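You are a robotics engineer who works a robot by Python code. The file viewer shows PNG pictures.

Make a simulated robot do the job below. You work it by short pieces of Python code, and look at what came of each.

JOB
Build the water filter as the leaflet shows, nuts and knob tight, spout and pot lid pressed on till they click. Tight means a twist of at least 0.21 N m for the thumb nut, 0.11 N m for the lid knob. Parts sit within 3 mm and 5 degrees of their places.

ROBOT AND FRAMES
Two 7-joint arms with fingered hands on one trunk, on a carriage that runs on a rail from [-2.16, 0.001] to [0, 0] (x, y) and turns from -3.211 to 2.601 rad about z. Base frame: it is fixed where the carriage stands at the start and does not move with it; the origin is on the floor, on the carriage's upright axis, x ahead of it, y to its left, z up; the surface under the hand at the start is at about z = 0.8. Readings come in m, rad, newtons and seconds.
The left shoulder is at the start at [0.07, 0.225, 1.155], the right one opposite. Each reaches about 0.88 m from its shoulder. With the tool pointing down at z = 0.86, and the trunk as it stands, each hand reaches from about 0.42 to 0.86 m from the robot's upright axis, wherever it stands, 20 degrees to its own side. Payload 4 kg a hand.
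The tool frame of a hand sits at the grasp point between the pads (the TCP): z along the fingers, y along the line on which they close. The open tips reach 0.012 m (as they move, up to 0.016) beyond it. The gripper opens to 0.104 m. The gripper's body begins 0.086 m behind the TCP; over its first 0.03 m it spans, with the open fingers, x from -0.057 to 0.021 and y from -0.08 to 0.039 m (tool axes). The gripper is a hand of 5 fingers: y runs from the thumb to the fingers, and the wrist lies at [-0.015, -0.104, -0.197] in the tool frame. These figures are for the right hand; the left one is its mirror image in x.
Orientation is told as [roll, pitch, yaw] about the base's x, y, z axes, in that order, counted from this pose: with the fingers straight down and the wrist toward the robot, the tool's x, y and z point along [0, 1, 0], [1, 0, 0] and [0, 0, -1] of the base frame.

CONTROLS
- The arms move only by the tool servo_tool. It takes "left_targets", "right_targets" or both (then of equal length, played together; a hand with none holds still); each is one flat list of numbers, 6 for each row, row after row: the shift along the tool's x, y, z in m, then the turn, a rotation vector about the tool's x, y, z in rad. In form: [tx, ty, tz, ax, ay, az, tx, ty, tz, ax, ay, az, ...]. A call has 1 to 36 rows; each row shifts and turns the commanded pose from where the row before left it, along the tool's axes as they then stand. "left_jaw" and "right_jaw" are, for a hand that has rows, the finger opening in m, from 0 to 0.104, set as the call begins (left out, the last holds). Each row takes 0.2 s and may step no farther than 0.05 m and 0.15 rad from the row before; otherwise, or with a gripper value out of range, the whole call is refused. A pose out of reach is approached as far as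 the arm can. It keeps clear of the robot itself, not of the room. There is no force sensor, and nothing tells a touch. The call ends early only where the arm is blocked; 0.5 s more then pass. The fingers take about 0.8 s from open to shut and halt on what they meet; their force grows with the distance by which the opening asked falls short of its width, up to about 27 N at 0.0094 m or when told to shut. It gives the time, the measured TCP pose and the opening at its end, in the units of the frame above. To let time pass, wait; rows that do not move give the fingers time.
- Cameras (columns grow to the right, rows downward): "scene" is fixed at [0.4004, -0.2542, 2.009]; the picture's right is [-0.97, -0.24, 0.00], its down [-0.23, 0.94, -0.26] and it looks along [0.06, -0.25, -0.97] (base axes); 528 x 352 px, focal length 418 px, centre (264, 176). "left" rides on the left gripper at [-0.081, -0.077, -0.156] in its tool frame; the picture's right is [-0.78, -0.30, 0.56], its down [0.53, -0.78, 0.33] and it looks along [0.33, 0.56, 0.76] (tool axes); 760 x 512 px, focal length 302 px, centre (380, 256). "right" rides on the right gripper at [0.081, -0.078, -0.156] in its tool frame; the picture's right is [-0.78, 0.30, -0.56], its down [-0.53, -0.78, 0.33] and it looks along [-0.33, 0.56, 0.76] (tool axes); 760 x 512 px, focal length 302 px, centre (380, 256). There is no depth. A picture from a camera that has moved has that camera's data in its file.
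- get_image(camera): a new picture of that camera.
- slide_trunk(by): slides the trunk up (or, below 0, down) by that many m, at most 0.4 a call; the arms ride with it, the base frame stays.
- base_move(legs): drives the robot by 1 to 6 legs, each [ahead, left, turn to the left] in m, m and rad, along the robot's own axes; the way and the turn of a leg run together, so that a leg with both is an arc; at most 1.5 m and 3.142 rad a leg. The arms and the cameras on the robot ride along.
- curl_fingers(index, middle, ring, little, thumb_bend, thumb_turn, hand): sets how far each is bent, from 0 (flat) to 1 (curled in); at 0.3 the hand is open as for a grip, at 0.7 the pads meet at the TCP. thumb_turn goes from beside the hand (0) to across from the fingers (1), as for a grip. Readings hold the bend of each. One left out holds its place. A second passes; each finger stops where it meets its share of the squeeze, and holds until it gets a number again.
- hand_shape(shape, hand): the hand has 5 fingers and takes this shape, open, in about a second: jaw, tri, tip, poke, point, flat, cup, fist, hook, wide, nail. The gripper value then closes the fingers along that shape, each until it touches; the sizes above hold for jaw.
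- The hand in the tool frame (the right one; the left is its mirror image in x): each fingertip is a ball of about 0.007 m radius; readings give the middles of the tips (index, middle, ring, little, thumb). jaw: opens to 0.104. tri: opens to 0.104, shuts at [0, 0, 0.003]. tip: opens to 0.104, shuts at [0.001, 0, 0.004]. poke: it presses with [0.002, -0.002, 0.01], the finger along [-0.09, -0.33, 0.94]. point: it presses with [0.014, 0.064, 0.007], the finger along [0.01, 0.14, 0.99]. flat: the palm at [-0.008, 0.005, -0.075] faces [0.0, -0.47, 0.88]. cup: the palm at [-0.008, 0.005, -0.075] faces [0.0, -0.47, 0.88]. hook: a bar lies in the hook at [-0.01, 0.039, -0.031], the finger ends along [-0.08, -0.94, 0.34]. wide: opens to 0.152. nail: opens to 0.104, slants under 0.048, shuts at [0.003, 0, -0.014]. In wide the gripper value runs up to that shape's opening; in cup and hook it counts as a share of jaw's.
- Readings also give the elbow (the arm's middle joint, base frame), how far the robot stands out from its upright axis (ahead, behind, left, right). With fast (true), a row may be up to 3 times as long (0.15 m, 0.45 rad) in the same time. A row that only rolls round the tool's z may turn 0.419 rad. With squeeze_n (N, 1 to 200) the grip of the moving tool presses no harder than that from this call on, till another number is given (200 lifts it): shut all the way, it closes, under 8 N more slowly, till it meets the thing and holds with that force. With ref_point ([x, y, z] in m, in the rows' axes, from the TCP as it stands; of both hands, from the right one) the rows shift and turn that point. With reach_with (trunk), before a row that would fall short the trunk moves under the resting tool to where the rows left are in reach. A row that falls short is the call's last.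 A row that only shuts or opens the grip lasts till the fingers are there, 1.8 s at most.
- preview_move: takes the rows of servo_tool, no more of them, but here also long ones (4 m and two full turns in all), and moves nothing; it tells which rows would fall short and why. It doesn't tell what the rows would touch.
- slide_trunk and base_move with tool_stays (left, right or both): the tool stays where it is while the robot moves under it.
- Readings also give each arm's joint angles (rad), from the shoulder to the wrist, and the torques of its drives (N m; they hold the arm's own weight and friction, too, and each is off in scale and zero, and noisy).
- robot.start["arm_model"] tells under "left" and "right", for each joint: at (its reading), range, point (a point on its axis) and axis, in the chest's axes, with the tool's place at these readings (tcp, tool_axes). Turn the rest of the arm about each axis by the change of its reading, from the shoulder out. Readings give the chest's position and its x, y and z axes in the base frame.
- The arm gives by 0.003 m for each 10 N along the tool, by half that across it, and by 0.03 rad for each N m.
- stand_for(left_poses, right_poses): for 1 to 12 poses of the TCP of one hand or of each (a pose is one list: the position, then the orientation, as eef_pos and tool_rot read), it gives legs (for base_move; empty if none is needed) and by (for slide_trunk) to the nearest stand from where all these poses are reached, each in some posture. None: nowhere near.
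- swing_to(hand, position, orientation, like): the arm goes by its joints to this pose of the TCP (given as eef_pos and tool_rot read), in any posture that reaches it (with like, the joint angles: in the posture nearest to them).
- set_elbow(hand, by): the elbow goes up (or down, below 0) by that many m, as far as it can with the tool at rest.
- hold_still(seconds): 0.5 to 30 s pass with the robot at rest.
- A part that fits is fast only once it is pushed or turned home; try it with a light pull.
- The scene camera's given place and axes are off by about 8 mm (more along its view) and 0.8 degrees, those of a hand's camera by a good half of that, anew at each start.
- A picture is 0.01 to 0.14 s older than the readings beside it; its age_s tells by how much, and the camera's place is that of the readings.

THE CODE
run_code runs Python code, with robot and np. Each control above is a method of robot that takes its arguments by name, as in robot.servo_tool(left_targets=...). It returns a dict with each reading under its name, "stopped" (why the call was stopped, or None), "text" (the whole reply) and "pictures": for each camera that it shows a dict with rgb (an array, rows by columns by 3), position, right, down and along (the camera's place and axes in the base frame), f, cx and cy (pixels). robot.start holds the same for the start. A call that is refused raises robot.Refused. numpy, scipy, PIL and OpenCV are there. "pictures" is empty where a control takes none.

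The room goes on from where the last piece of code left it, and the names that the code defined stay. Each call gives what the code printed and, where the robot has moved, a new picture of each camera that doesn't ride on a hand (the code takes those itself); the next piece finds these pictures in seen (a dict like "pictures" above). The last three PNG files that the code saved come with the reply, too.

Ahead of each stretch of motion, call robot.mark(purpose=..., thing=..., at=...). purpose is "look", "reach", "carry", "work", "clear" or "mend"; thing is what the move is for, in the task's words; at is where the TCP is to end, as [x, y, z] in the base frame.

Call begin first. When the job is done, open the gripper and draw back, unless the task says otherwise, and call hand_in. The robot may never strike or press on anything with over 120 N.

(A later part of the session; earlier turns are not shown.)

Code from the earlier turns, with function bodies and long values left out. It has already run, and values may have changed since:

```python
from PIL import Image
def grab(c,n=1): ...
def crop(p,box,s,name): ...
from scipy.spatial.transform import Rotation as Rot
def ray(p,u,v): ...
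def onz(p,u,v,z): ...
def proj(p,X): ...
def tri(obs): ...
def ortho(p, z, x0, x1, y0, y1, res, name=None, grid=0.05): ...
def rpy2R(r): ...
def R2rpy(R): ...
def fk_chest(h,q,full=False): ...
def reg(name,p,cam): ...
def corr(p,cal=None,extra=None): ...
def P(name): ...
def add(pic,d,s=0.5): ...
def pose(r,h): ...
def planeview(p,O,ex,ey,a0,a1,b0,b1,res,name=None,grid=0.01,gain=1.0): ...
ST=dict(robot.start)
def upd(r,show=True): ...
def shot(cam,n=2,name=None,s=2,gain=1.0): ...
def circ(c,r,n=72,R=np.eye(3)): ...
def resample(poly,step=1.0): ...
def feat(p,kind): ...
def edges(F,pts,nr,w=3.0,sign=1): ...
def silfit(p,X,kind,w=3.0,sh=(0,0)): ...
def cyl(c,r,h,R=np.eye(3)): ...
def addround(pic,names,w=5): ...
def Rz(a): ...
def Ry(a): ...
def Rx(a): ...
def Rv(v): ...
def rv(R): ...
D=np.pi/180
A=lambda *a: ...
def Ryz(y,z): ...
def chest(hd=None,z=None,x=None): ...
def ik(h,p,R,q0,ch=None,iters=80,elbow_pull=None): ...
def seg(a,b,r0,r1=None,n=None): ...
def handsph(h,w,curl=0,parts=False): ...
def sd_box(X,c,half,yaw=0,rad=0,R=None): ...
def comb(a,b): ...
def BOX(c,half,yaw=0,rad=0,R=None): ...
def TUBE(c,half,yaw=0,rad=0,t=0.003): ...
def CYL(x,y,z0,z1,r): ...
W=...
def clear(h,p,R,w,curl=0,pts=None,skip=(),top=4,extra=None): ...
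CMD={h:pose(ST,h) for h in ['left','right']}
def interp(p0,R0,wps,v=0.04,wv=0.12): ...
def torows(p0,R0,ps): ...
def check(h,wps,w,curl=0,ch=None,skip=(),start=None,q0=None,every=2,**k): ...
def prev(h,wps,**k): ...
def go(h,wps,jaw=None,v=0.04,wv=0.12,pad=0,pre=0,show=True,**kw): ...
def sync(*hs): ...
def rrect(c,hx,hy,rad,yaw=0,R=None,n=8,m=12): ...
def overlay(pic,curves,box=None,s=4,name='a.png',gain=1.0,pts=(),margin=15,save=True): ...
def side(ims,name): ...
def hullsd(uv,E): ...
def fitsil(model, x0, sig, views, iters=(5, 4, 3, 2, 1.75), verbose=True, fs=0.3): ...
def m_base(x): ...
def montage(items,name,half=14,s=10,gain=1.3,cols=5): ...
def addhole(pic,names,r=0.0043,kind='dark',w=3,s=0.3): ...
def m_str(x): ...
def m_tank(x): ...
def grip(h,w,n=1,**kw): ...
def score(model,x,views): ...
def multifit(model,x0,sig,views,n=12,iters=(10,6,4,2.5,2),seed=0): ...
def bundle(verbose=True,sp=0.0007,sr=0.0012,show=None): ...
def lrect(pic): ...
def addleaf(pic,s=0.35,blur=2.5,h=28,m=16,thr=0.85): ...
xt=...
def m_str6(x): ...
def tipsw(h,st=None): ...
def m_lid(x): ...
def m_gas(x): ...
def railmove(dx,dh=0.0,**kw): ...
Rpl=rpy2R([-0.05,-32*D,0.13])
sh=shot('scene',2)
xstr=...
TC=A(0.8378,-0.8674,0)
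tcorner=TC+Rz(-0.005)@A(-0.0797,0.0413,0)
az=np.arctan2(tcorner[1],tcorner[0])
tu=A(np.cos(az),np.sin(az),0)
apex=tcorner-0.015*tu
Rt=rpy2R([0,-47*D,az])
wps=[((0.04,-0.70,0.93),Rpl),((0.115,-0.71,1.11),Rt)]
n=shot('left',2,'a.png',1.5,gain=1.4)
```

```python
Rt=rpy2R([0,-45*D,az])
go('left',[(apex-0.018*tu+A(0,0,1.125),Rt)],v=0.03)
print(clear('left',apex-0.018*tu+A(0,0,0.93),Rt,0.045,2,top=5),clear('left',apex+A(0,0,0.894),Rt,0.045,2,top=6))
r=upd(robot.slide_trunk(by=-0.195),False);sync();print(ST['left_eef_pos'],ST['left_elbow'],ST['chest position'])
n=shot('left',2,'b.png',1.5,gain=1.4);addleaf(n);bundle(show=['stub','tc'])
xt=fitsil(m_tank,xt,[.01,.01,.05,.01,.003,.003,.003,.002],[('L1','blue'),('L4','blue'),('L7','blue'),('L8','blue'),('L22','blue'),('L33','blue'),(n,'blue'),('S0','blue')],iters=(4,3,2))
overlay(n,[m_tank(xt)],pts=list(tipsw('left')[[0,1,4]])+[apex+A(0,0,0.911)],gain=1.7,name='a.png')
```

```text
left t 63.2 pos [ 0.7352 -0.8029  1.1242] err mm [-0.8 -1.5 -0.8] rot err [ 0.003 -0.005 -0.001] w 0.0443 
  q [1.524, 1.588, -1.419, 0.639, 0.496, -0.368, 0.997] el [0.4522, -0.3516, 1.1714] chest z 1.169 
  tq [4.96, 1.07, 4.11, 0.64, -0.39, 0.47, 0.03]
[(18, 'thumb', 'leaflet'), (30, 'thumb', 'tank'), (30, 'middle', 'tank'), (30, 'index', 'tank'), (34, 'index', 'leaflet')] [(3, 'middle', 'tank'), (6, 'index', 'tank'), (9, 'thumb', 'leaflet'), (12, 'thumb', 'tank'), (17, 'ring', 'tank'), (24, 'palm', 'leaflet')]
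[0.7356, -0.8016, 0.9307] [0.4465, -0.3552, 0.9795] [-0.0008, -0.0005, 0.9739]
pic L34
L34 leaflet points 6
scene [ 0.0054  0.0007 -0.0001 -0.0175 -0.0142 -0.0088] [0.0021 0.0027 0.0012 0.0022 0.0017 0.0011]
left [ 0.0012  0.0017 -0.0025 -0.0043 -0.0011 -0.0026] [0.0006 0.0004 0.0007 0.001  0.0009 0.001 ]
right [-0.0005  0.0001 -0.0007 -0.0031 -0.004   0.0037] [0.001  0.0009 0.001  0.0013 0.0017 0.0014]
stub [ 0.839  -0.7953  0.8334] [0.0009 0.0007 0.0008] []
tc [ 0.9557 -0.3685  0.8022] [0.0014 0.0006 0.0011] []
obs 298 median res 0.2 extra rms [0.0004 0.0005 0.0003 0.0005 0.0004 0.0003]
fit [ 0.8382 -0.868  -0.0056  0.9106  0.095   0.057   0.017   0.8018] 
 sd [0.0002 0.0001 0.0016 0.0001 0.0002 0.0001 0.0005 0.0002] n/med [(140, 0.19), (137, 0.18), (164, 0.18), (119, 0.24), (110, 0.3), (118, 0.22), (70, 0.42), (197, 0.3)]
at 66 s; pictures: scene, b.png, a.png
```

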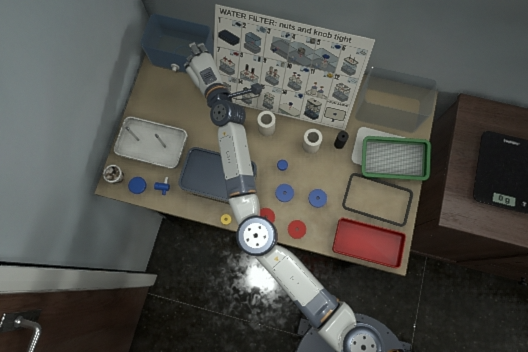

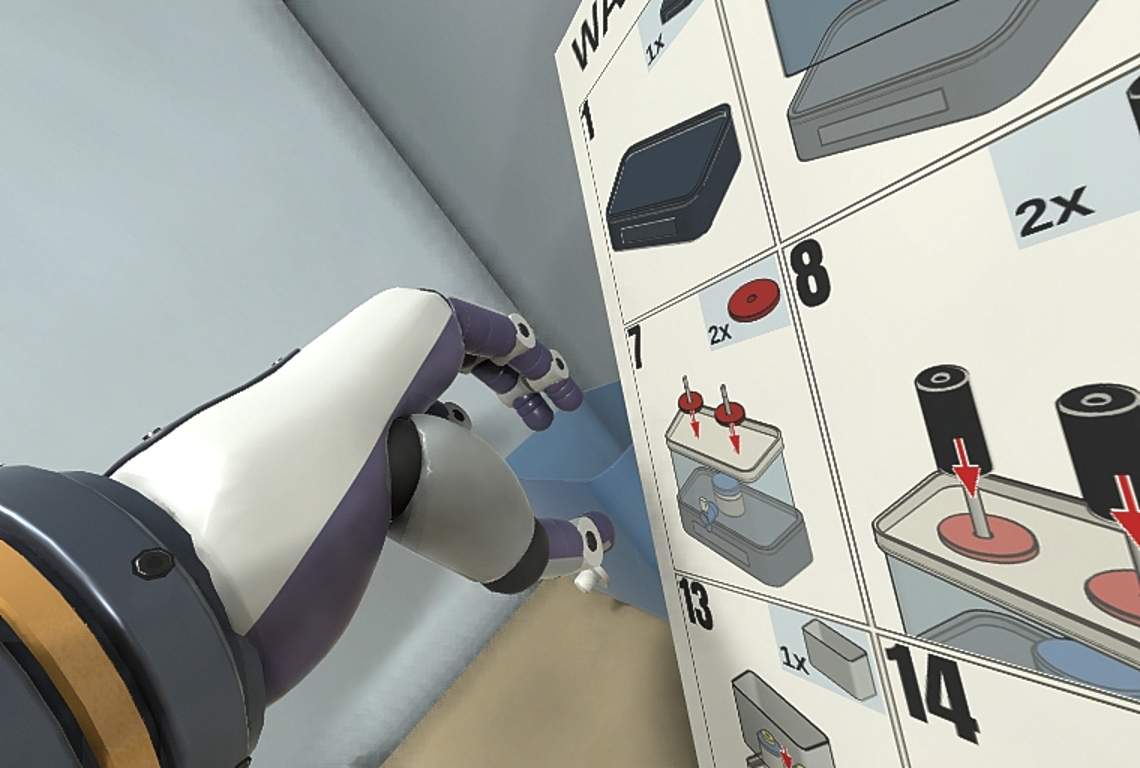

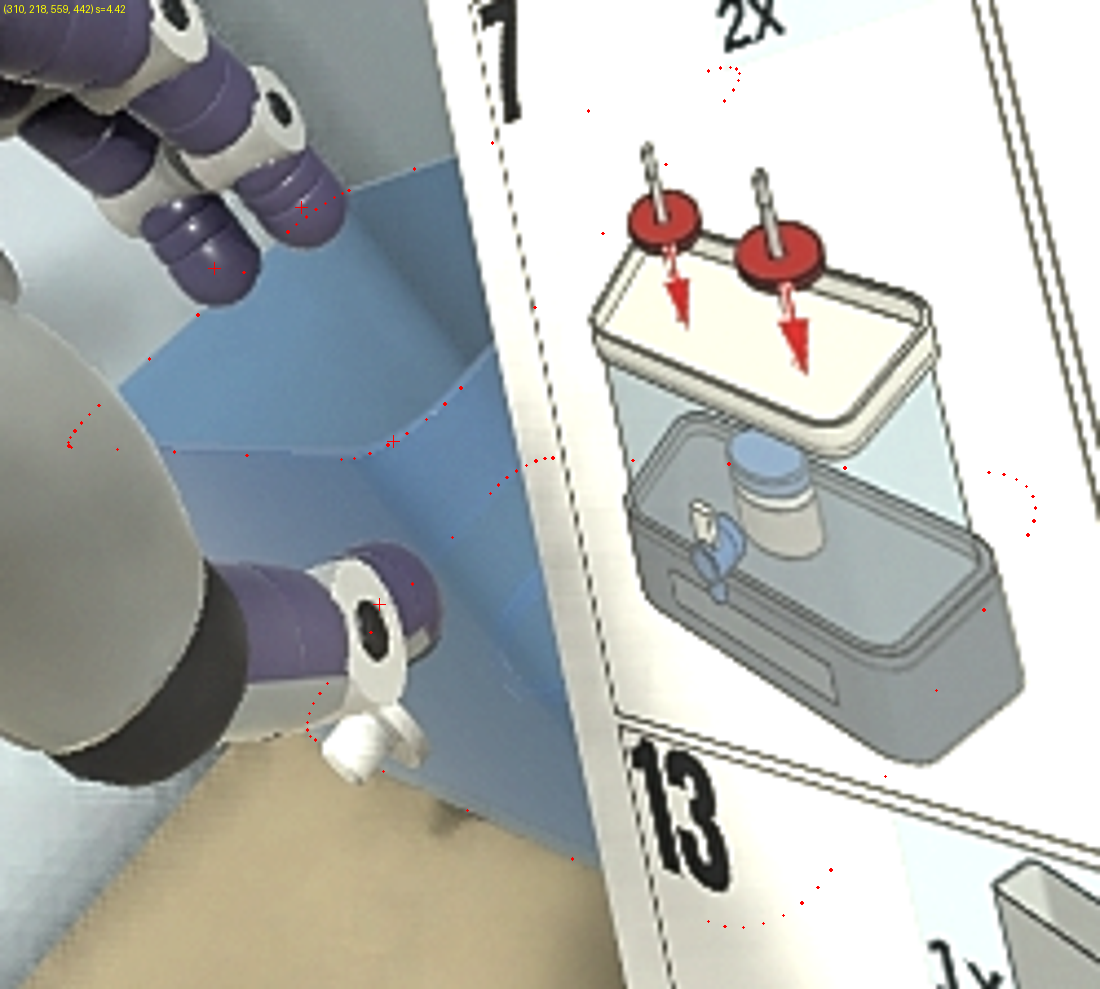

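```python
pt=apex+0.001*tu+A(0,0,0.893)
wps=[(pt+A(0,0,0.022),Rt,0.012),(pt,Rt,0.008)]
prev('left',wps)
go('left',wps,pad=1);print(tipsw('left'))
n1=shot('left',1)
grip('left',0.0,squeeze_n=8);print(tipsw('left'))
n2=shot('left',1);sh=shot('scene',2)
side([overlay(n,[m_tank(xt)],box=(280,170,480,440),s=3,gain=1.6,save=False) for n in (n1,n2)]+[overlay(sh,[m_tank(xt)],box=(130,0,230,100),s=5,gain=1.8,save=False)],'a.png')
```

```text
every row is in reach
left fingertips at the last pose, as now bent (base frame): [[0.758, -0.84, 0.91], [0.772, -0.828, 0.91], [0.738, -0.767, 0.926], [0.742, -0.755, 0.93], [0.736, -0.802, 0.869]]
left t 67.6 pos [ 0.7486 -0.8157  0.8919] err mm [-0.2 -0.3 -1.1] rot err [-0.001  0.002  0.002] w 0.0443 
  q [1.421, 1.417, -1.445, 0.283, 0.738, -0.168, 0.86] el [0.4151, -0.3978, 0.964] chest z 0.9739 
  tq [6.56, 2.82, 1.59, -0.42, -0.06, 0.6, -0.03]
[[ 0.7583 -0.8396  0.9106]
 [ 0.7712 -0.827   0.9103]
 [ 0.7377 -0.7668  0.9255]
 [ 0.7411 -0.7548  0.9301]
 [ 0.7356 -0.8019  0.8681]]
pic L35
left t 69.9 pos [ 0.7482 -0.8158  0.8915] err mm [-0.6 -0.4 -1.5] rot err [0.    0.003 0.001] w 0.0175 
  q [1.422, 1.419, -1.447, 0.288, 0.742, -0.173, 0.857] el [0.417, -0.3998, 0.9649] chest z 0.9739 
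  tq [6.49, 3.79, 1.56, -0.08, -0.14, 0.64, -0.06]
  tips [[-0.0076, 0.0202, 0.0042], [0.0089, 0.0127, 0.0028], [0.025, -0.008, -0.0607], [0.0358, -0.0074, -0.0675], [-0.0006, -0.0105, 0.0025]] [0.6, 0.66, 0.99, 1.0, 0.65, 1.0]
[[ 0.7543 -0.8336  0.9028]
 [ 0.7622 -0.8178  0.8985]
 [ 0.7338 -0.7631  0.9288]
 [ 0.7388 -0.7526  0.934 ]
 [ 0.7439 -0.812   0.8823]]
pic L36
pic S37
at 70 s; pictures: scene, a.png
```

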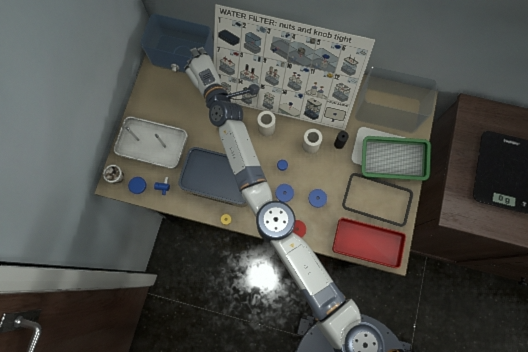

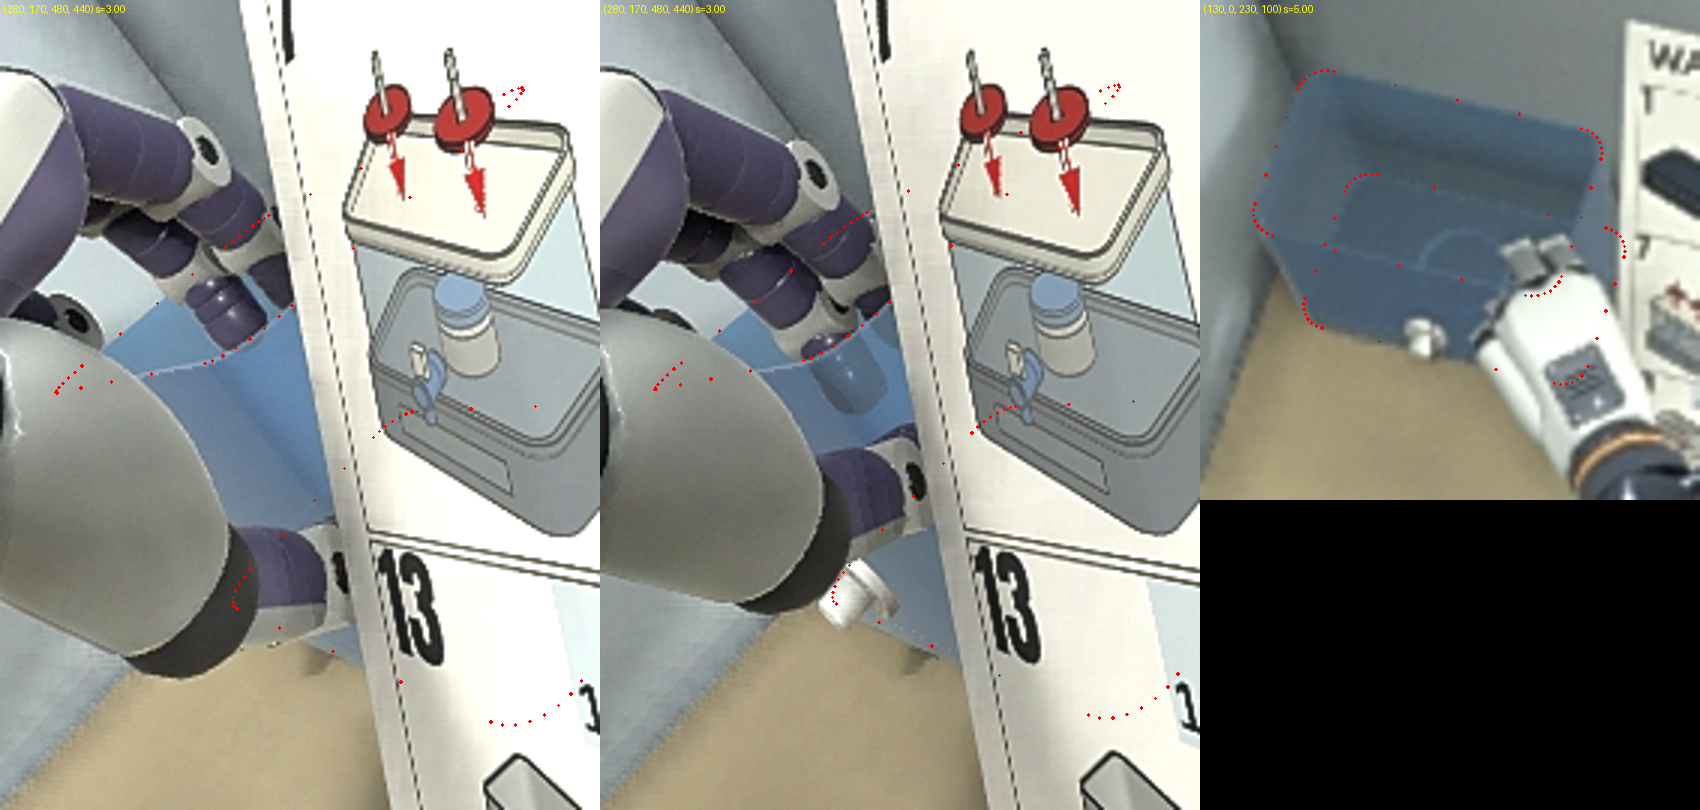

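```python
robot.mark(purpose='carry',thing='lower tank (blue), drawn into reach',at=[0.73,-0.70,0.897])
go('left',[(pt+A(-0.001,0.003,0.005),Rt,0.003),(pt+A(-0.008,0.04,0.006),Rt,0.007)],pad=1);print(ST['left_fingertips'])
def m_tank6(x):
    R=Rz(x[3])@Ry(x[4])@Rx(x[5]);c=np.array(x[:3]);hx,hy,rad,H=0.095,0.057,0.017,0.109
    return np.vstack([rrect(c+R[:,2]*H,hx,hy,rad,R=R,m=4),rrect(c,hx,hy,rad,R=R,m=4)])
n=shot('left',1);sh=shot('scene',2)
xk=multifit(m_tank6,[0.828,-0.835,0.805,-0.1,0.0,0.0],[.006,.008,.004,.08,.05,.05],[(n,'blue'),(sh,'blue')],10,iters=(10,6,4,3,2))
side([overlay(n,[m_tank6(xk)],box=(280,170,520,440),s=3,gain=1.6,save=False),overlay(sh,[m_tank6(xk)],box=(130,0,230,100),s=8,gain=1.8,save=False)],'a.png')
```

```text
left t 72.5 pos [ 0.7402 -0.7763  0.8981] err mm [-0.6 -0.9 -0.9] rot err [-0.003 -0.004  0.001] w 0.0164 
  q [1.349, 1.703, -1.471, 0.798, 0.318, -0.36, 1.393] el [0.4669, -0.3219, 0.9809] chest z 0.9739 
  tq [4.09, 5.86, 5.66, -0.86, -0.65, 0.28, 0.04]
[[-0.0076, 0.0205, 0.003], [0.0094, 0.0121, 0.0042], [0.0252, -0.0052, -0.0667], [0.0367, -0.0062, -0.0697], [-0.0006, -0.0105, 0.0025]]
pic L38
pic S39
0.591 [ 0.8242 -0.8291  0.8056 -0.0709  0.0336  0.0363]
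0.59 [ 0.8242 -0.8291  0.8056 -0.0713  0.0339  0.0359]
0.589 [ 0.8242 -0.8288  0.806  -0.071   0.0352  0.0428]
at 73 s; pictures: scene, a.png
```

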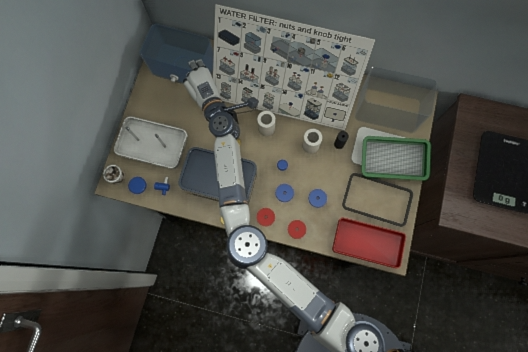

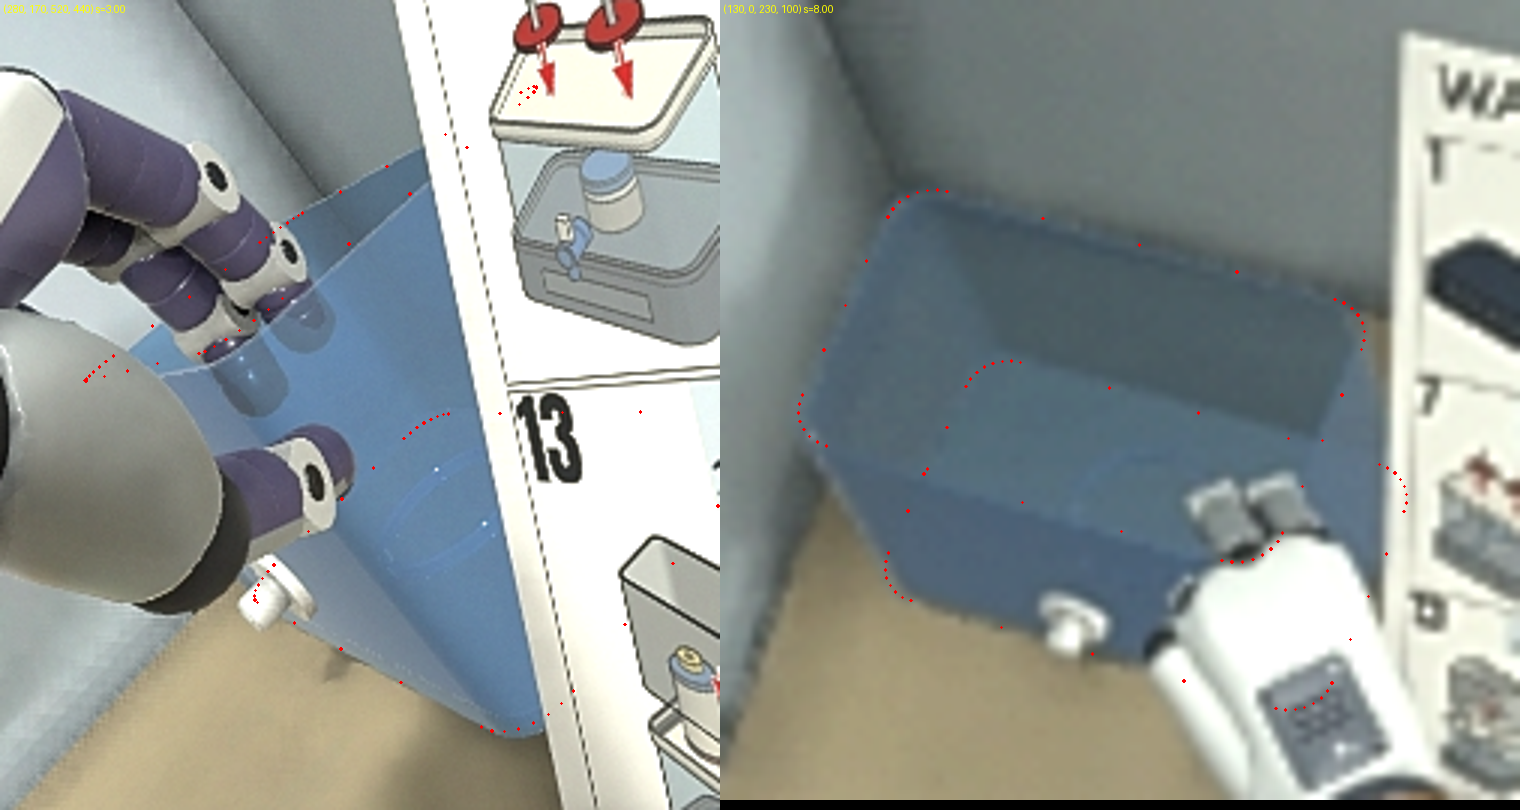

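```python
Rt2=rpy2R([0,-45*D,az+0.08])
wps=[(A(0.738,-0.705,0.899),Rt2,0.012,0.03)]
check('left',wps,0.016,2,every=5,skip=('tank','stub'))
go('left',wps);print(ST['left_fingertips'])
grip('left',0.0,n=2,squeeze_n=16)
n=shot('left',1);sh=shot('scene',2)
xk=multifit(m_tank6,[0.822,-0.757,0.807,-0.05,0.0,0.0],[.006,.008,.006,.08,.08,.08],[(n,'blue'),(sh,'blue')],12,iters=(10,6,4,3,2));print('low',m_tank6(xk)[:,2].min())
side([overlay(n,[m_tank6(xk)],box=(280,120,560,440),s=2.6,gain=1.6,save=False),overlay(sh,[m_tank6(xk)],box=(125,20,225,120),s=8,gain=1.8,save=False)],'a.png')
```

```text
0 [ 0.74  -0.764  0.899] err 0.0 0.0 q [ 1.35  1.75 -1.48  0.86  0.31 -0.39  1.41] el [ 0.47 -0.31  0.98] [(36, 'thumb', 'leaflet'), (42, 'index', 'leaflet'), (53, 'flange', 'coreA')]
5 [ 0.738 -0.705  0.899] err 0.0 0.0 q [ 1.38  1.94 -1.53  1.16  0.22 -0.56  1.53] el [ 0.49 -0.25  0.99] [(62, 'thumb', 'coreA'), (62, 'flange', 'base'), (65, 'fore', 'base')]
left t 74.2 pos [ 0.7379 -0.7061  0.8981] err mm [-0.1 -1.1 -0.9] rot err [ 0.001  0.003 -0.004] w 0.0168 
  q [1.41, 1.937, -1.543, 1.166, 0.223, -0.559, 1.515] el [0.492, -0.2436, 0.9906] chest z 0.9742 
  tq [0.68, 2.98, 7.99, -1.67, -0.91, 0.15, -0.05]
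[[-0.0085, 0.0192, 0.0027], [0.0085, 0.0122, 0.0034], [0.0252, -0.0052, -0.0667], [0.0367, -0.0062, -0.0697], [-0.0006, -0.0105, 0.0025]]
left t 74.8 pos [ 0.738  -0.7062  0.8977] err mm [ 0.  -1.2 -1.3] rot err [ 0.001  0.005 -0.006] w 0.0144 
  q [1.408, 1.936, -1.541, 1.164, 0.23, -0.559, 1.511] el [0.492, -0.2436, 0.9906] chest z 0.9742 
  tq [0.93, 2.84, 8.23, -1.49, -1.0, 0.07, -0.07]
  tips [[-0.0076, 0.0192, 0.0027], [0.0081, 0.0112, 0.0026], [0.0259, -0.0045, -0.0661], [0.0367, -0.0062, -0.0697], [-0.0003, -0.0103, 0.0019]] [0.62, 0.67, 1.0, 1.0, 0.66, 1.0]
pic L40
pic S41
0.879 [ 0.8276 -0.7544  0.8046  0.0135  0.027  -0.0109]
0.879 [ 0.8276 -0.7544  0.8046  0.0134  0.027  -0.0109]
0.879 [ 0.8276 -0.7544  0.8045  0.0134  0.027  -0.0109]
low 0.8015162903455412
at 75 s; pictures: scene, a.png
```

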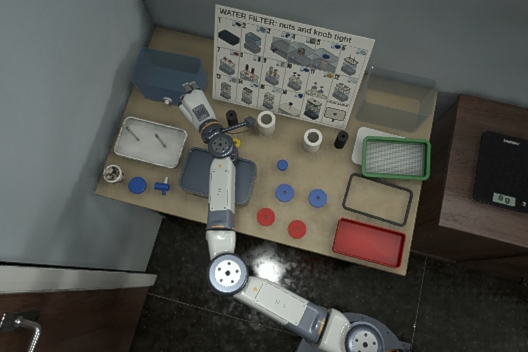

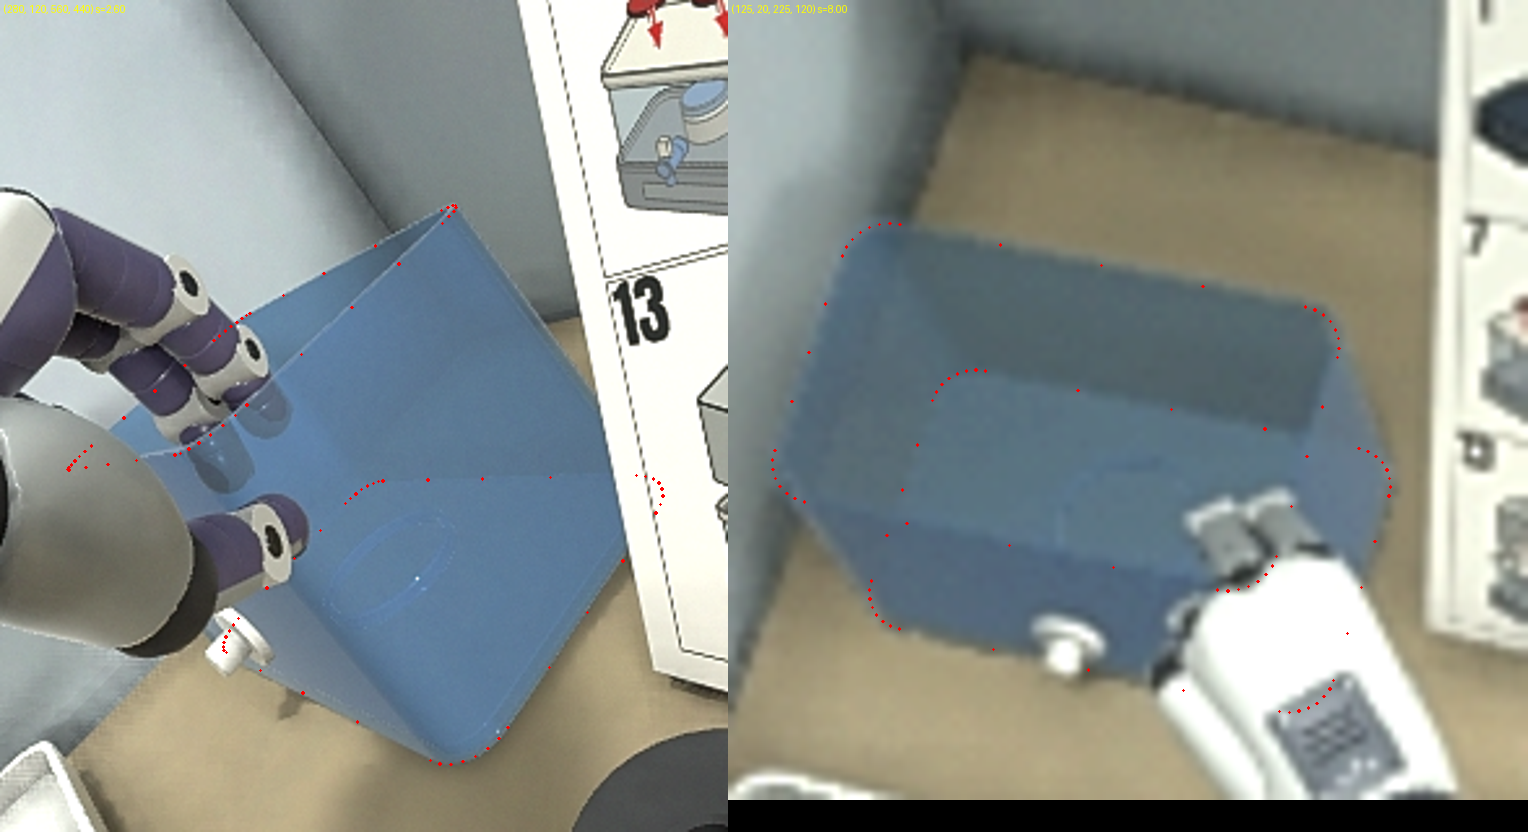

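```python
robot.mark(purpose='carry',thing='lower tank (blue), onto the base',at=[0.52,-0.45,0.945])
go('left',[(A(0.736,-0.703,0.919),Rt2,0.005)],jaw=0.0,pre=1,pad=1,squeeze_n=21);print(ST['left_fingertips'])
n=shot('left',1);sh=shot('scene',2)
xk=multifit(m_tank6,[0.822,-0.752,0.82,0.01,0.06,0.0],[.006,.006,.006,.05,.08,.08],[(n,'blue'),(sh,'blue')],12,iters=(10,6,4,3,2));print('low',m_tank6(xk)[:,2].min())
side([overlay(n,[m_tank6(xk)],box=(280,120,560,440),s=2.6,gain=1.6,save=False),overlay(sh,[m_tank6(xk)],box=(125,20,225,120),s=8,gain=1.8,save=False)],'a.png')
```

```text
left t 76.3 pos [ 0.7366 -0.7035  0.9174] err mm [ 0.6 -0.5 -1.6] rot err [-0.001 -0.002 -0.007] w 0.0136 
  q [1.379, 1.953, -1.471, 1.187, 0.281, -0.576, 1.44] el [0.4949, -0.2401, 0.9973] chest z 0.9742 
  tq [0.8, 4.61, 7.99, -0.74, -1.08, 0.21, -0.04]
[[-0.0083, 0.0183, 0.0031], [0.0089, 0.0091, 0.003], [0.0259, -0.0045, -0.0661], [0.0367, -0.0062, -0.0697], [-0.0002, -0.0088, 0.0017]]
pic L42
pic S43
0.909 [ 0.8309 -0.7508  0.8293  0.0603 -0.0087 -0.0384]
0.909 [ 0.8309 -0.7508  0.8293  0.0603 -0.0087 -0.0385]
0.909 [ 0.8309 -0.7508  0.8293  0.0604 -0.0087 -0.0385]
low 0.8264320765367641
at 76 s; pictures: scene, a.png
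```

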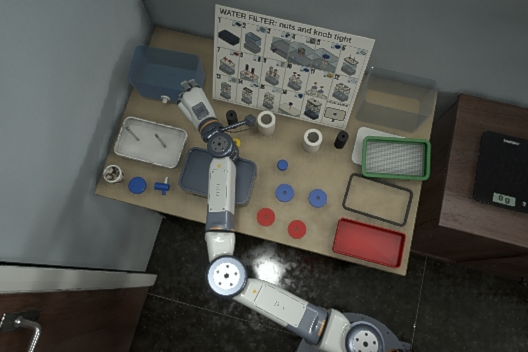

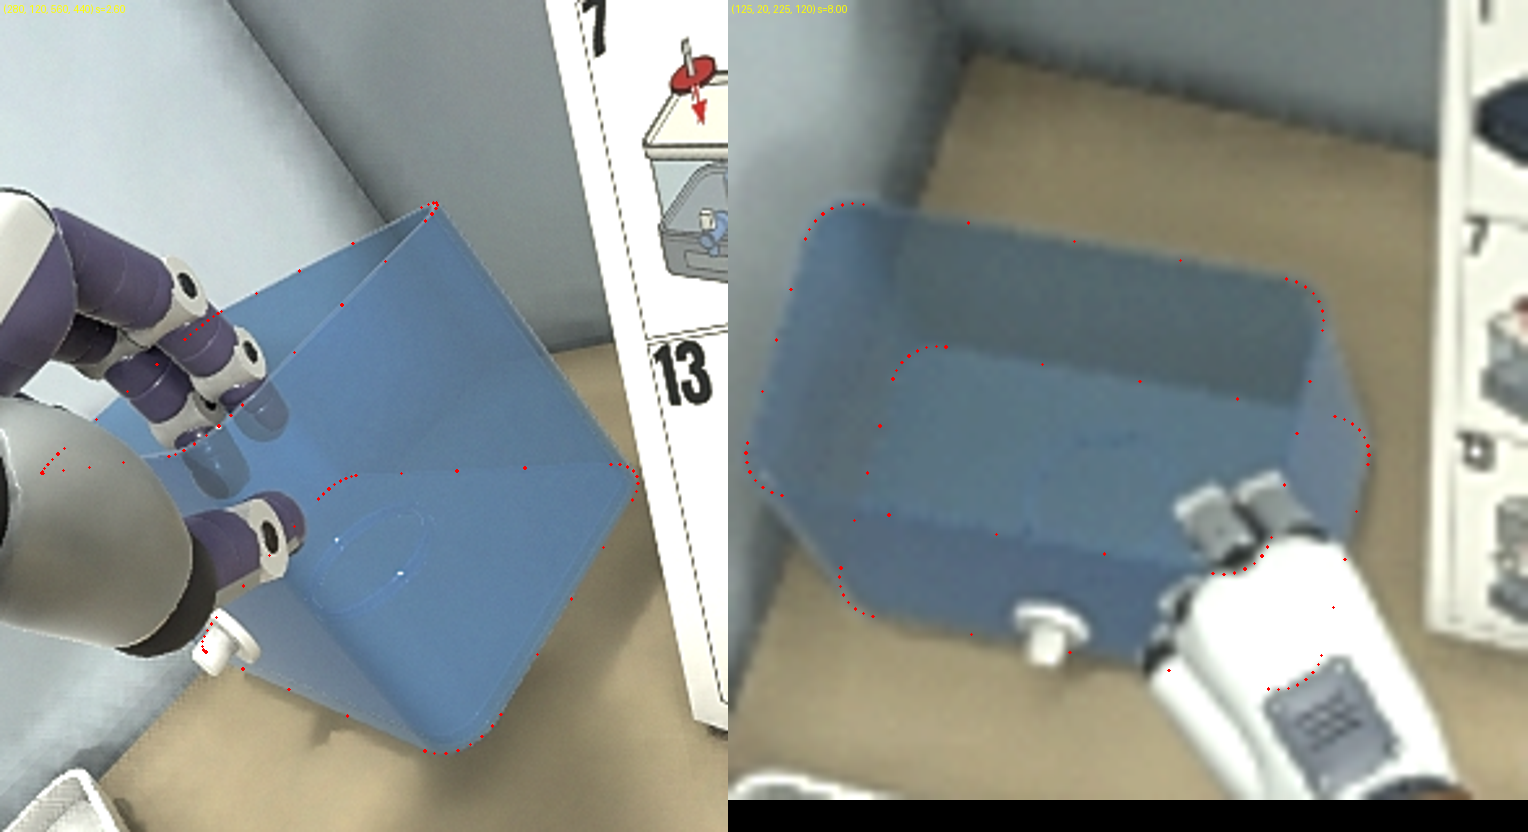

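```python
ims=[]
for n in ['L4','L5','L1','R0']:
    I=ortho(P(n),0.856,0.49,0.725,-0.585,-0.42,0.0003,grid=0.02).point(lambda v:min(255,int(v*2.0)));ims.append(I)
o=Image.new('RGB',(ims[0].width*2,ims[0].height*2))
for i,I in enumerate(ims):o.paste(I,(I.width*(i%2),I.height*(i//2)))
o.save('a.png')
```

```text
at 76 s; pictures: a.png
```

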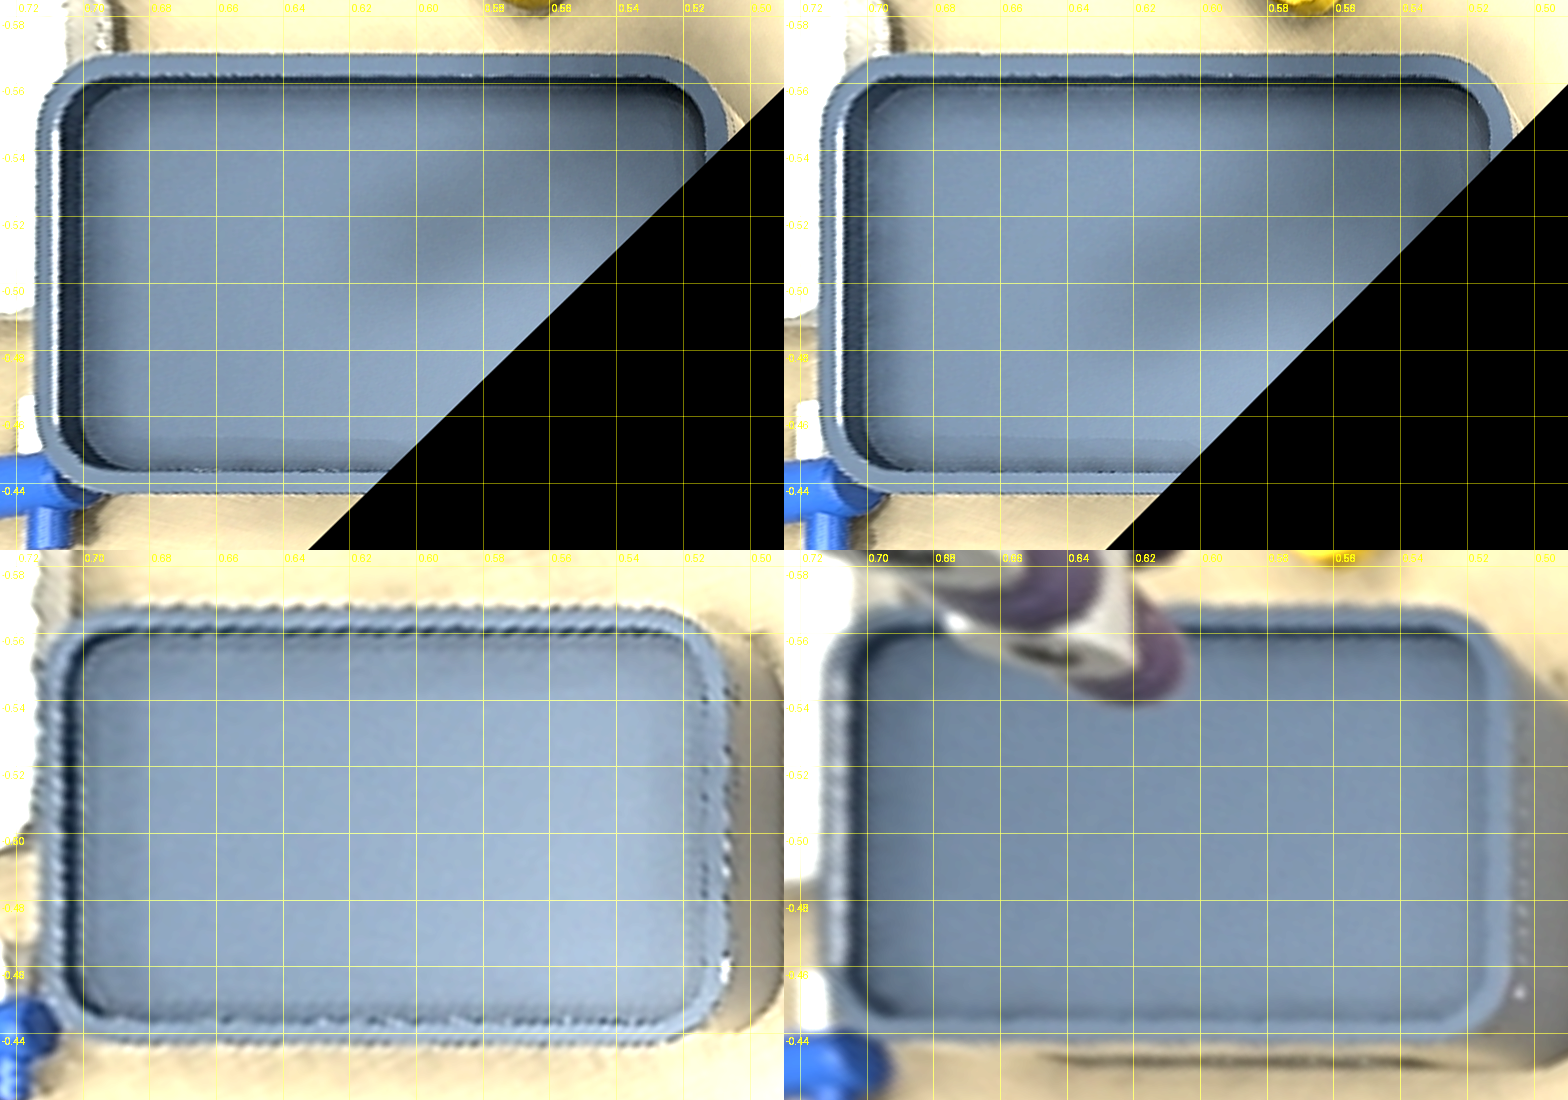

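```python
BC=A(0.6105,-0.503,0.850)
W['base']=BOX((BC[0],BC[1],0.829),(0.104,0.066,0.027),0,0.025)
del W['tank'],W['stub']
def T6(x):return np.array(x[:3],float),Rz(x[3])@Ry(x[4])@Rx(x[5])
def X6(p,R):return np.r_[p,Rot.from_matrix(R).as_euler('ZYX')]
def handfor(h,xcur,xgoal,cur=None):
    p,R=cur or CMD[h];a,Ra=T6(xcur);b,Rb=T6(xgoal);M=Rb@Ra.T
    return b+M@(p-a),M@R
pg,Rgk=handfor('left',xk,np.r_[BC+A(0,0,0.025),0,0,0]);print(pg,R2rpy(Rgk))
for dz in [0.16,0.27]:
    st=(CMD['left'][0]+A(0,0,dz),CMD['left'][1])
    print(dz);check('left',[((pg[0]+0.03,pg[1]-0.04,1.05),Rgk),(pg,Rgk),(pg-A(0,0,0.025),Rgk)],0.014,2,ch=chest(z=0.974+dz),start=st,every=2)
```

```text
[ 0.5195 -0.4531  0.9675] [ 0.0277 -0.7514 -0.8273]
0.16
0 [ 0.713 -0.677  1.075] err 0.0 0.0 q [ 1.4   2.05 -1.5   1.37  0.25 -0.65  1.48] el [ 0.5  -0.21  1.16] [(176, 'index', 'leaflet'), (182, 'thumb', 'leaflet'), (189, 'middle', 'leaflet')]
2 [ 0.666 -0.624  1.068] err 0.0 0.0 q [ 1.42  2.23 -1.53  1.69  0.21 -0.78  1.54] el [ 0.5  -0.15  1.16] [(184, 'thumb', 'coreA'), (194, 'thumb', 'rod2'), (197, 'middle', 'rod2')]
4 [ 0.619 -0.572  1.061] err 0.0 0.0 q [ 1.44  2.39 -1.56  1.96  0.18 -0.87  1.57] el [ 0.49 -0.09  1.16] [(186, 'thumb', 'base'), (193, 'thumb', 'coreA'), (202, 'index', 'coreA')]
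6 [ 0.573 -0.519  1.054] err 0.0018 0.003 q [ 1.41  2.55 -1.59  2.21  0.13 -0.93  1.64] el [ 0.47 -0.04  1.18] [(179, 'thumb', 'base'), (197, 'index', 'base'), (198, 'middle', 'base')]
8 [ 0.539 -0.48   1.022] err 0.0184 0.036 q [ 0.78  2.55 -1.66  2.37 -0.19 -1.04  2.43] el [ 0.43 -0.11  1.33] [(148, 'thumb', 'base'), (166, 'index', 'base'), (166, 'middle', 'base')]
10 [ 0.519 -0.453  0.967] err 0.0001 0.0 q [ 0.83  2.48 -1.88  2.42 -0.37 -1.23  2.49] el [ 0.45 -0.12  1.3 ] [(93, 'thumb', 'base'), (111, 'index', 'base'), (111, 'middle', 'base')]
11 [ 0.519 -0.453  0.942] err 0.0001 0.0 q [ 0.87  2.4  -1.96  2.39 -0.42 -1.29  2.51] el [ 0.46 -0.13  1.28] [(68, 'thumb', 'base'), (86, 'index', 'base'), (86, 'middle', 'base')]
0.27
0 [ 0.713 -0.677  1.172] err 0.0 0.0 q [ 1.41  2.05 -1.54  1.37  0.21 -0.65  1.53] el [ 0.5  -0.21  1.27] [(220, 'little', 'wallx'), (222, 'middle', 'wallx'), (224, 'ring', 'wallx')]
2 [ 0.666 -0.624  1.137] err 0.0 0.0 q [ 1.48  2.22 -1.66  1.68  0.08 -0.77  1.65] el [ 0.5  -0.15  1.26] [(247, 'thumb', 'rod2'), (250, 'thumb', 'coreA'), (252, 'index', 'leaflet')]
4 [ 0.619 -0.572  1.102] err 0.0 0.0 q [ 1.52  2.36 -1.78  1.94 -0.05 -0.87  1.74] el [ 0.49 -0.1   1.25] [(227, 'thumb', 'base'), (230, 'thumb', 'coreA'), (240, 'index', 'coreA')]
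6 [ 0.573 -0.519  1.067] err 0.0001 0.0 q [ 1.52  2.48 -1.92  2.15 -0.21 -0.97  1.86] el [ 0.48 -0.06  1.25] [(193, 'thumb', 'base'), (211, 'index', 'base'), (211, 'middle', 'base')]
8 [ 0.539 -0.48   1.022] err 0.0001 0.0 q [ 1.47  2.51 -2.12  2.25 -0.43 -1.08  2.04] el [ 0.48 -0.05  1.26] [(148, 'thumb', 'base'), (166, 'index', 'base'), (166, 'middle', 'base')]
10 [ 0.519 -0.453  0.967] err 0.0 0.0 q [ 1.45  2.41 -2.37  2.23 -0.61 -1.25  2.25] el [ 0.49 -0.08  1.26] [(93, 'thumb', 'base'), (111, 'index', 'base'), (111, 'middle', 'base')]
11 [ 0.519 -0.453  0.942] err 0.0001 0.0 q [ 1.48  2.34 -2.46  2.18 -0.65 -1.3   2.32] el [ 0.49 -0.1   1.25] [(68, 'thumb', 'base'), (86, 'index', 'base'), (86, 'middle', 'base')]
at 76 s; pictures: none, as the robot has not moved
```

```python
r=upd(robot.slide_trunk(by=0.16),False);sync();print(ST['left_eef_pos'],ST['left_fingertips'])
wps=[((0.60,-0.54,1.06),Rgk)]
prev('left',wps)
go('left',wps,v=0.025,wv=0.05);print(ST['left_fingertips'])
r=upd(robot.base_move(legs=[[0,0,0.9]],tool_stays='left'));sync();print(ST['left_fingertips'])
n=shot('left',2);sh=shot('scene',2)
p,R=CMD['left'];c=p+A(0.091,-0.05,-0.092)
xk=multifit(m_tank6,np.r_[c,0,0,0],[.005,.005,.005,.05,.05,.05],[(n,'blue'),(sh,'blue')],10,iters=(10,6,4,3,2));print('low',m_tank6(xk)[:,2].min())
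side([overlay(n,[m_tank6(xk)],box=(280,120,640,480),s=2.3,gain=1.4,save=False),overlay(sh,[m_tank6(xk)],box=(130,80,260,200),s=6,gain=1.6,save=False)],'a.png')
```

```text
[0.736, -0.7049, 1.0772] [[-0.0077, 0.0171, 0.0032], [0.0089, 0.0091, 0.003], [0.0259, -0.0045, -0.0661], [0.0367, -0.0062, -0.0697], [0.0005, -0.0086, 0.0022]]
every row is in reach
left fingertips at the last pose, as now bent (base frame): [[0.603, -0.555, 1.07], [0.612, -0.539, 1.065], [0.584, -0.488, 1.106], [0.589, -0.476, 1.108], [0.596, -0.534, 1.053]]
left t 81.4 pos [ 0.5974 -0.5395  1.0601] err mm [-2.6  0.5  0.1] rot err [-0.002 -0.002  0.007] w 0.0132 
  q [1.445, 2.492, -1.559, 2.098, 0.192, -0.888, 1.546] el [0.4803, -0.0592, 1.165] chest z 1.1335 
  tq [-4.45, 1.19, 8.97, -1.18, -1.51, 0.13, -0.07]
[[-0.0077, 0.0171, 0.0032], [0.0089, 0.0091, 0.003], [0.0259, -0.0045, -0.0661], [0.0367, -0.0062, -0.0697], [0.0007, -0.0088, 0.0016]]
t 89.1 stopped None base [-0.0003, 0.0006, -1.186] chest z 1.1325
  left [0.6043, -0.5335, 1.0616] [0.024, -0.751, -0.812] w 0.0132 q [1.459, 0.97, -1.415, 1.74, 0.168, -1.175, 1.398] el [0.5604, -0.0697, 1.1118]
  right [-0.2792, -0.5052, 1.078] [0.0, -0.001, -1.181] w 0.1038 q [-0.009, 1.189, 0.881, 2.197, 1.429, -1.895, 0.335] el [-0.4751, -0.2841, 1.0201]
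[[-0.0077, 0.0171, 0.0032], [0.0104, 0.0095, 0.0037], [0.0259, -0.0045, -0.0661], [0.0367, -0.0062, -0.0697], [0.0018, -0.0087, 0.0022]]
pic L44
pic S45
0.901 [ 0.7037 -0.5814  0.9773  0.0274 -0.0758 -0.0207]
0.901 [ 0.7037 -0.5814  0.9773  0.0274 -0.0758 -0.0207]
0.901 [ 0.7037 -0.5814  0.9773  0.0274 -0.0758 -0.0207]
low 0.9692014645216792
at 89 s; pictures: scene, a.png
```

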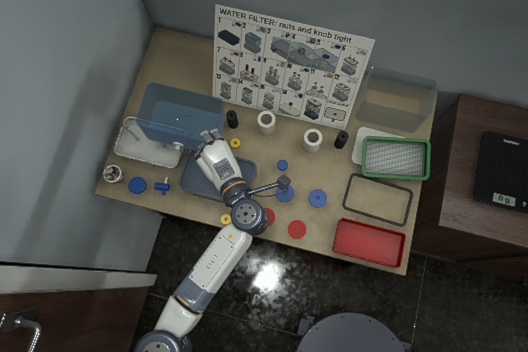

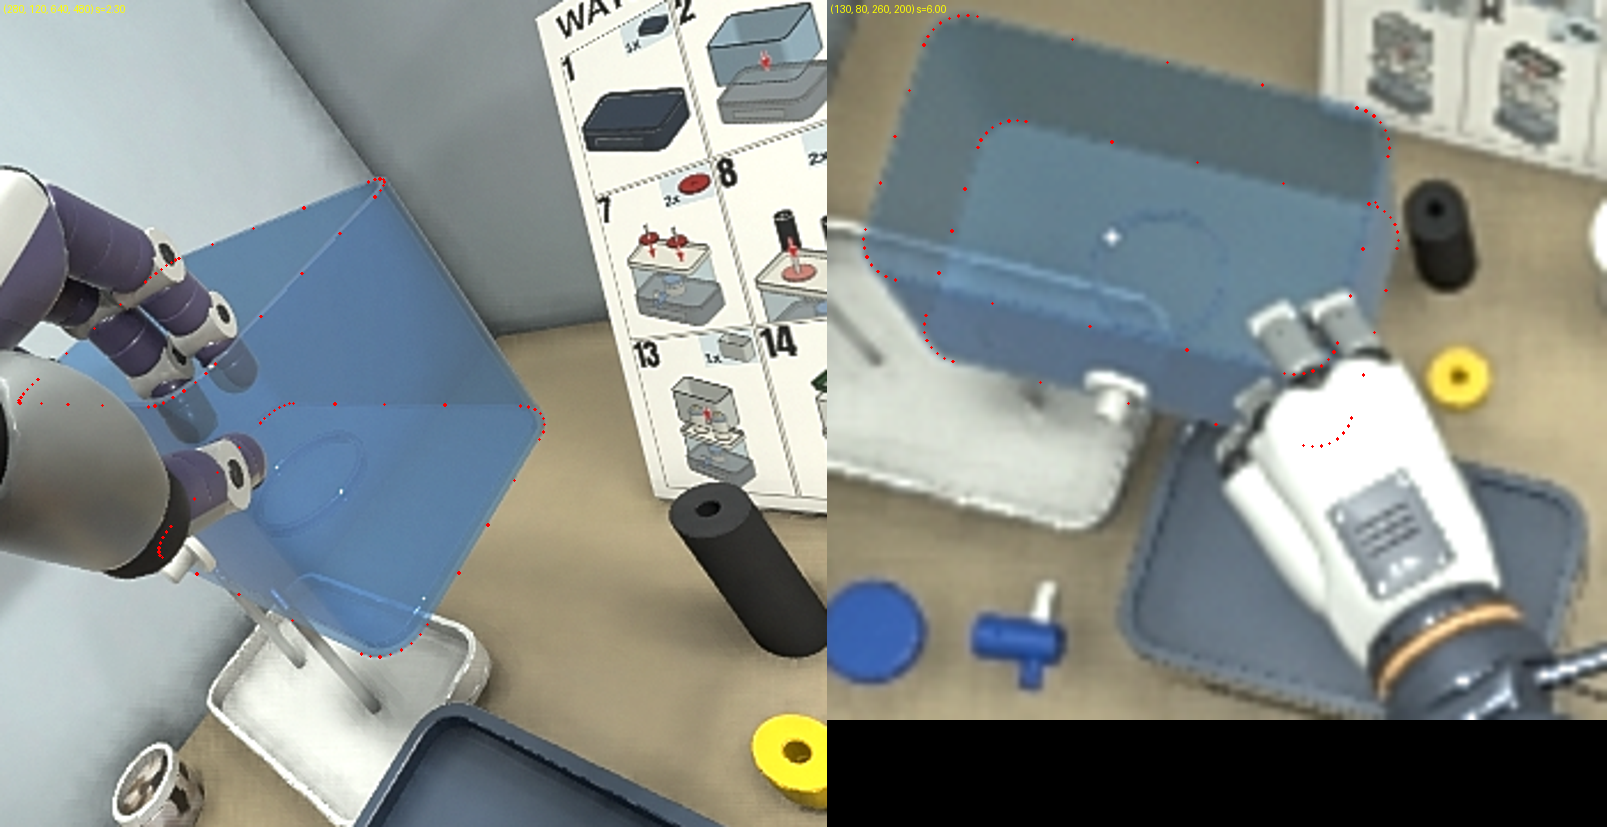

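```python
pg,Rgk=handfor('left',xk,np.r_[BC+A(0,0,0.021),0,0,0]);print(pg,R2rpy(Rgk))
wps=[(pg+A(0.01,-0.008,0.07),Rgk,0.025),(pg,Rgk,0.018)]
check('left',wps,0.014,2,every=3);prev('left',wps+[(pg-A(0,0,0.023),Rgk)])
go('left',wps,wv=0.04,pad=1);print(ST['left_fingertips'])
n=shot('left',2);sh=shot('scene',3)
xk=multifit(m_tank6,np.r_[BC+A(0,0,0.021),0,0,0],[.003,.003,.003,.03,.03,.03],[(n,'blue'),(sh,'blue')],6,iters=(6,4,3,2))
lip=rrect(BC+A(0,0,0.006),0.097,0.059,0.019,m=6)
side([overlay(n,[m_tank6(xk),lip],box=(280,120,640,480),s=2.3,gain=1.4,save=False),overlay(sh,[m_tank6(xk),lip],box=(160,115,280,225),s=7,gain=1.6,save=False)],'a.png')
```

```text
[ 0.5191 -0.4543  0.9635] [-0.0309 -0.6842 -0.8025]
0 [ 0.589 -0.519  1.056] err 0.0 0.0 q [ 1.45  1.01 -1.41  1.82  0.18 -1.21  1.42] el [ 0.57 -0.06  1.11] [(181, 'thumb', 'base'), (199, 'index', 'base'), (200, 'middle', 'base')]
3 [ 0.544 -0.477  1.039] err 0.0 0.0 q [ 1.42  1.08 -1.41  2.04  0.19 -1.34  1.48] el [ 0.57 -0.03  1.11] [(165, 'thumb', 'base'), (182, 'middle', 'base'), (182, 'index', 'base')]
6 [ 0.524 -0.458  0.999] err 0.0 0.0 q [ 1.34  1.1  -1.45  2.12  0.1  -1.38  1.57] el [ 0.57 -0.03  1.09] [(124, 'thumb', 'base'), (141, 'middle', 'base'), (141, 'index', 'base')]
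8 [ 0.519 -0.454  0.964] err 0.0 0.0 q [ 1.27  1.09 -1.49  2.12  0.01 -1.38  1.64] el [ 0.57 -0.03  1.08] [(89, 'thumb', 'base'), (106, 'middle', 'base'), (106, 'index', 'base')]
every row is in reach
left fingertips at the last pose, as now bent (base frame): [[0.522, -0.471, 0.948], [0.532, -0.455, 0.943], [0.507, -0.404, 0.987], [0.512, -0.393, 0.989], [0.515, -0.45, 0.932]]
left t 91.4 pos [ 0.5174 -0.4557  0.963 ] err mm [-1.7 -1.4 -0.5] rot err [ 0.002 -0.003 -0.001] w 0.0127 
  q [1.267, 1.079, -1.492, 2.114, 0.005, -1.379, 1.635] el [0.5672, -0.0287, 1.0794] chest z 1.1328 
  tq [13.86, 2.17, 8.29, 1.12, -1.89, -0.1, -0.05]
[[-0.0086, 0.0159, 0.0032], [0.0068, 0.0099, 0.0017], [0.0259, -0.0045, -0.0661], [0.0367, -0.0062, -0.0697], [0.0004, -0.0077, 0.0017]]
pic L46
pic S47
0.721 [ 0.6039 -0.5086  0.8718 -0.0502  0.0045 -0.0068]
0.721 [ 0.6039 -0.5085  0.8719 -0.0498  0.0045 -0.0064]
0.721 [ 0.6039 -0.5085  0.8719 -0.0498  0.0045 -0.0064]
at 91 s; pictures: scene, a.png
```

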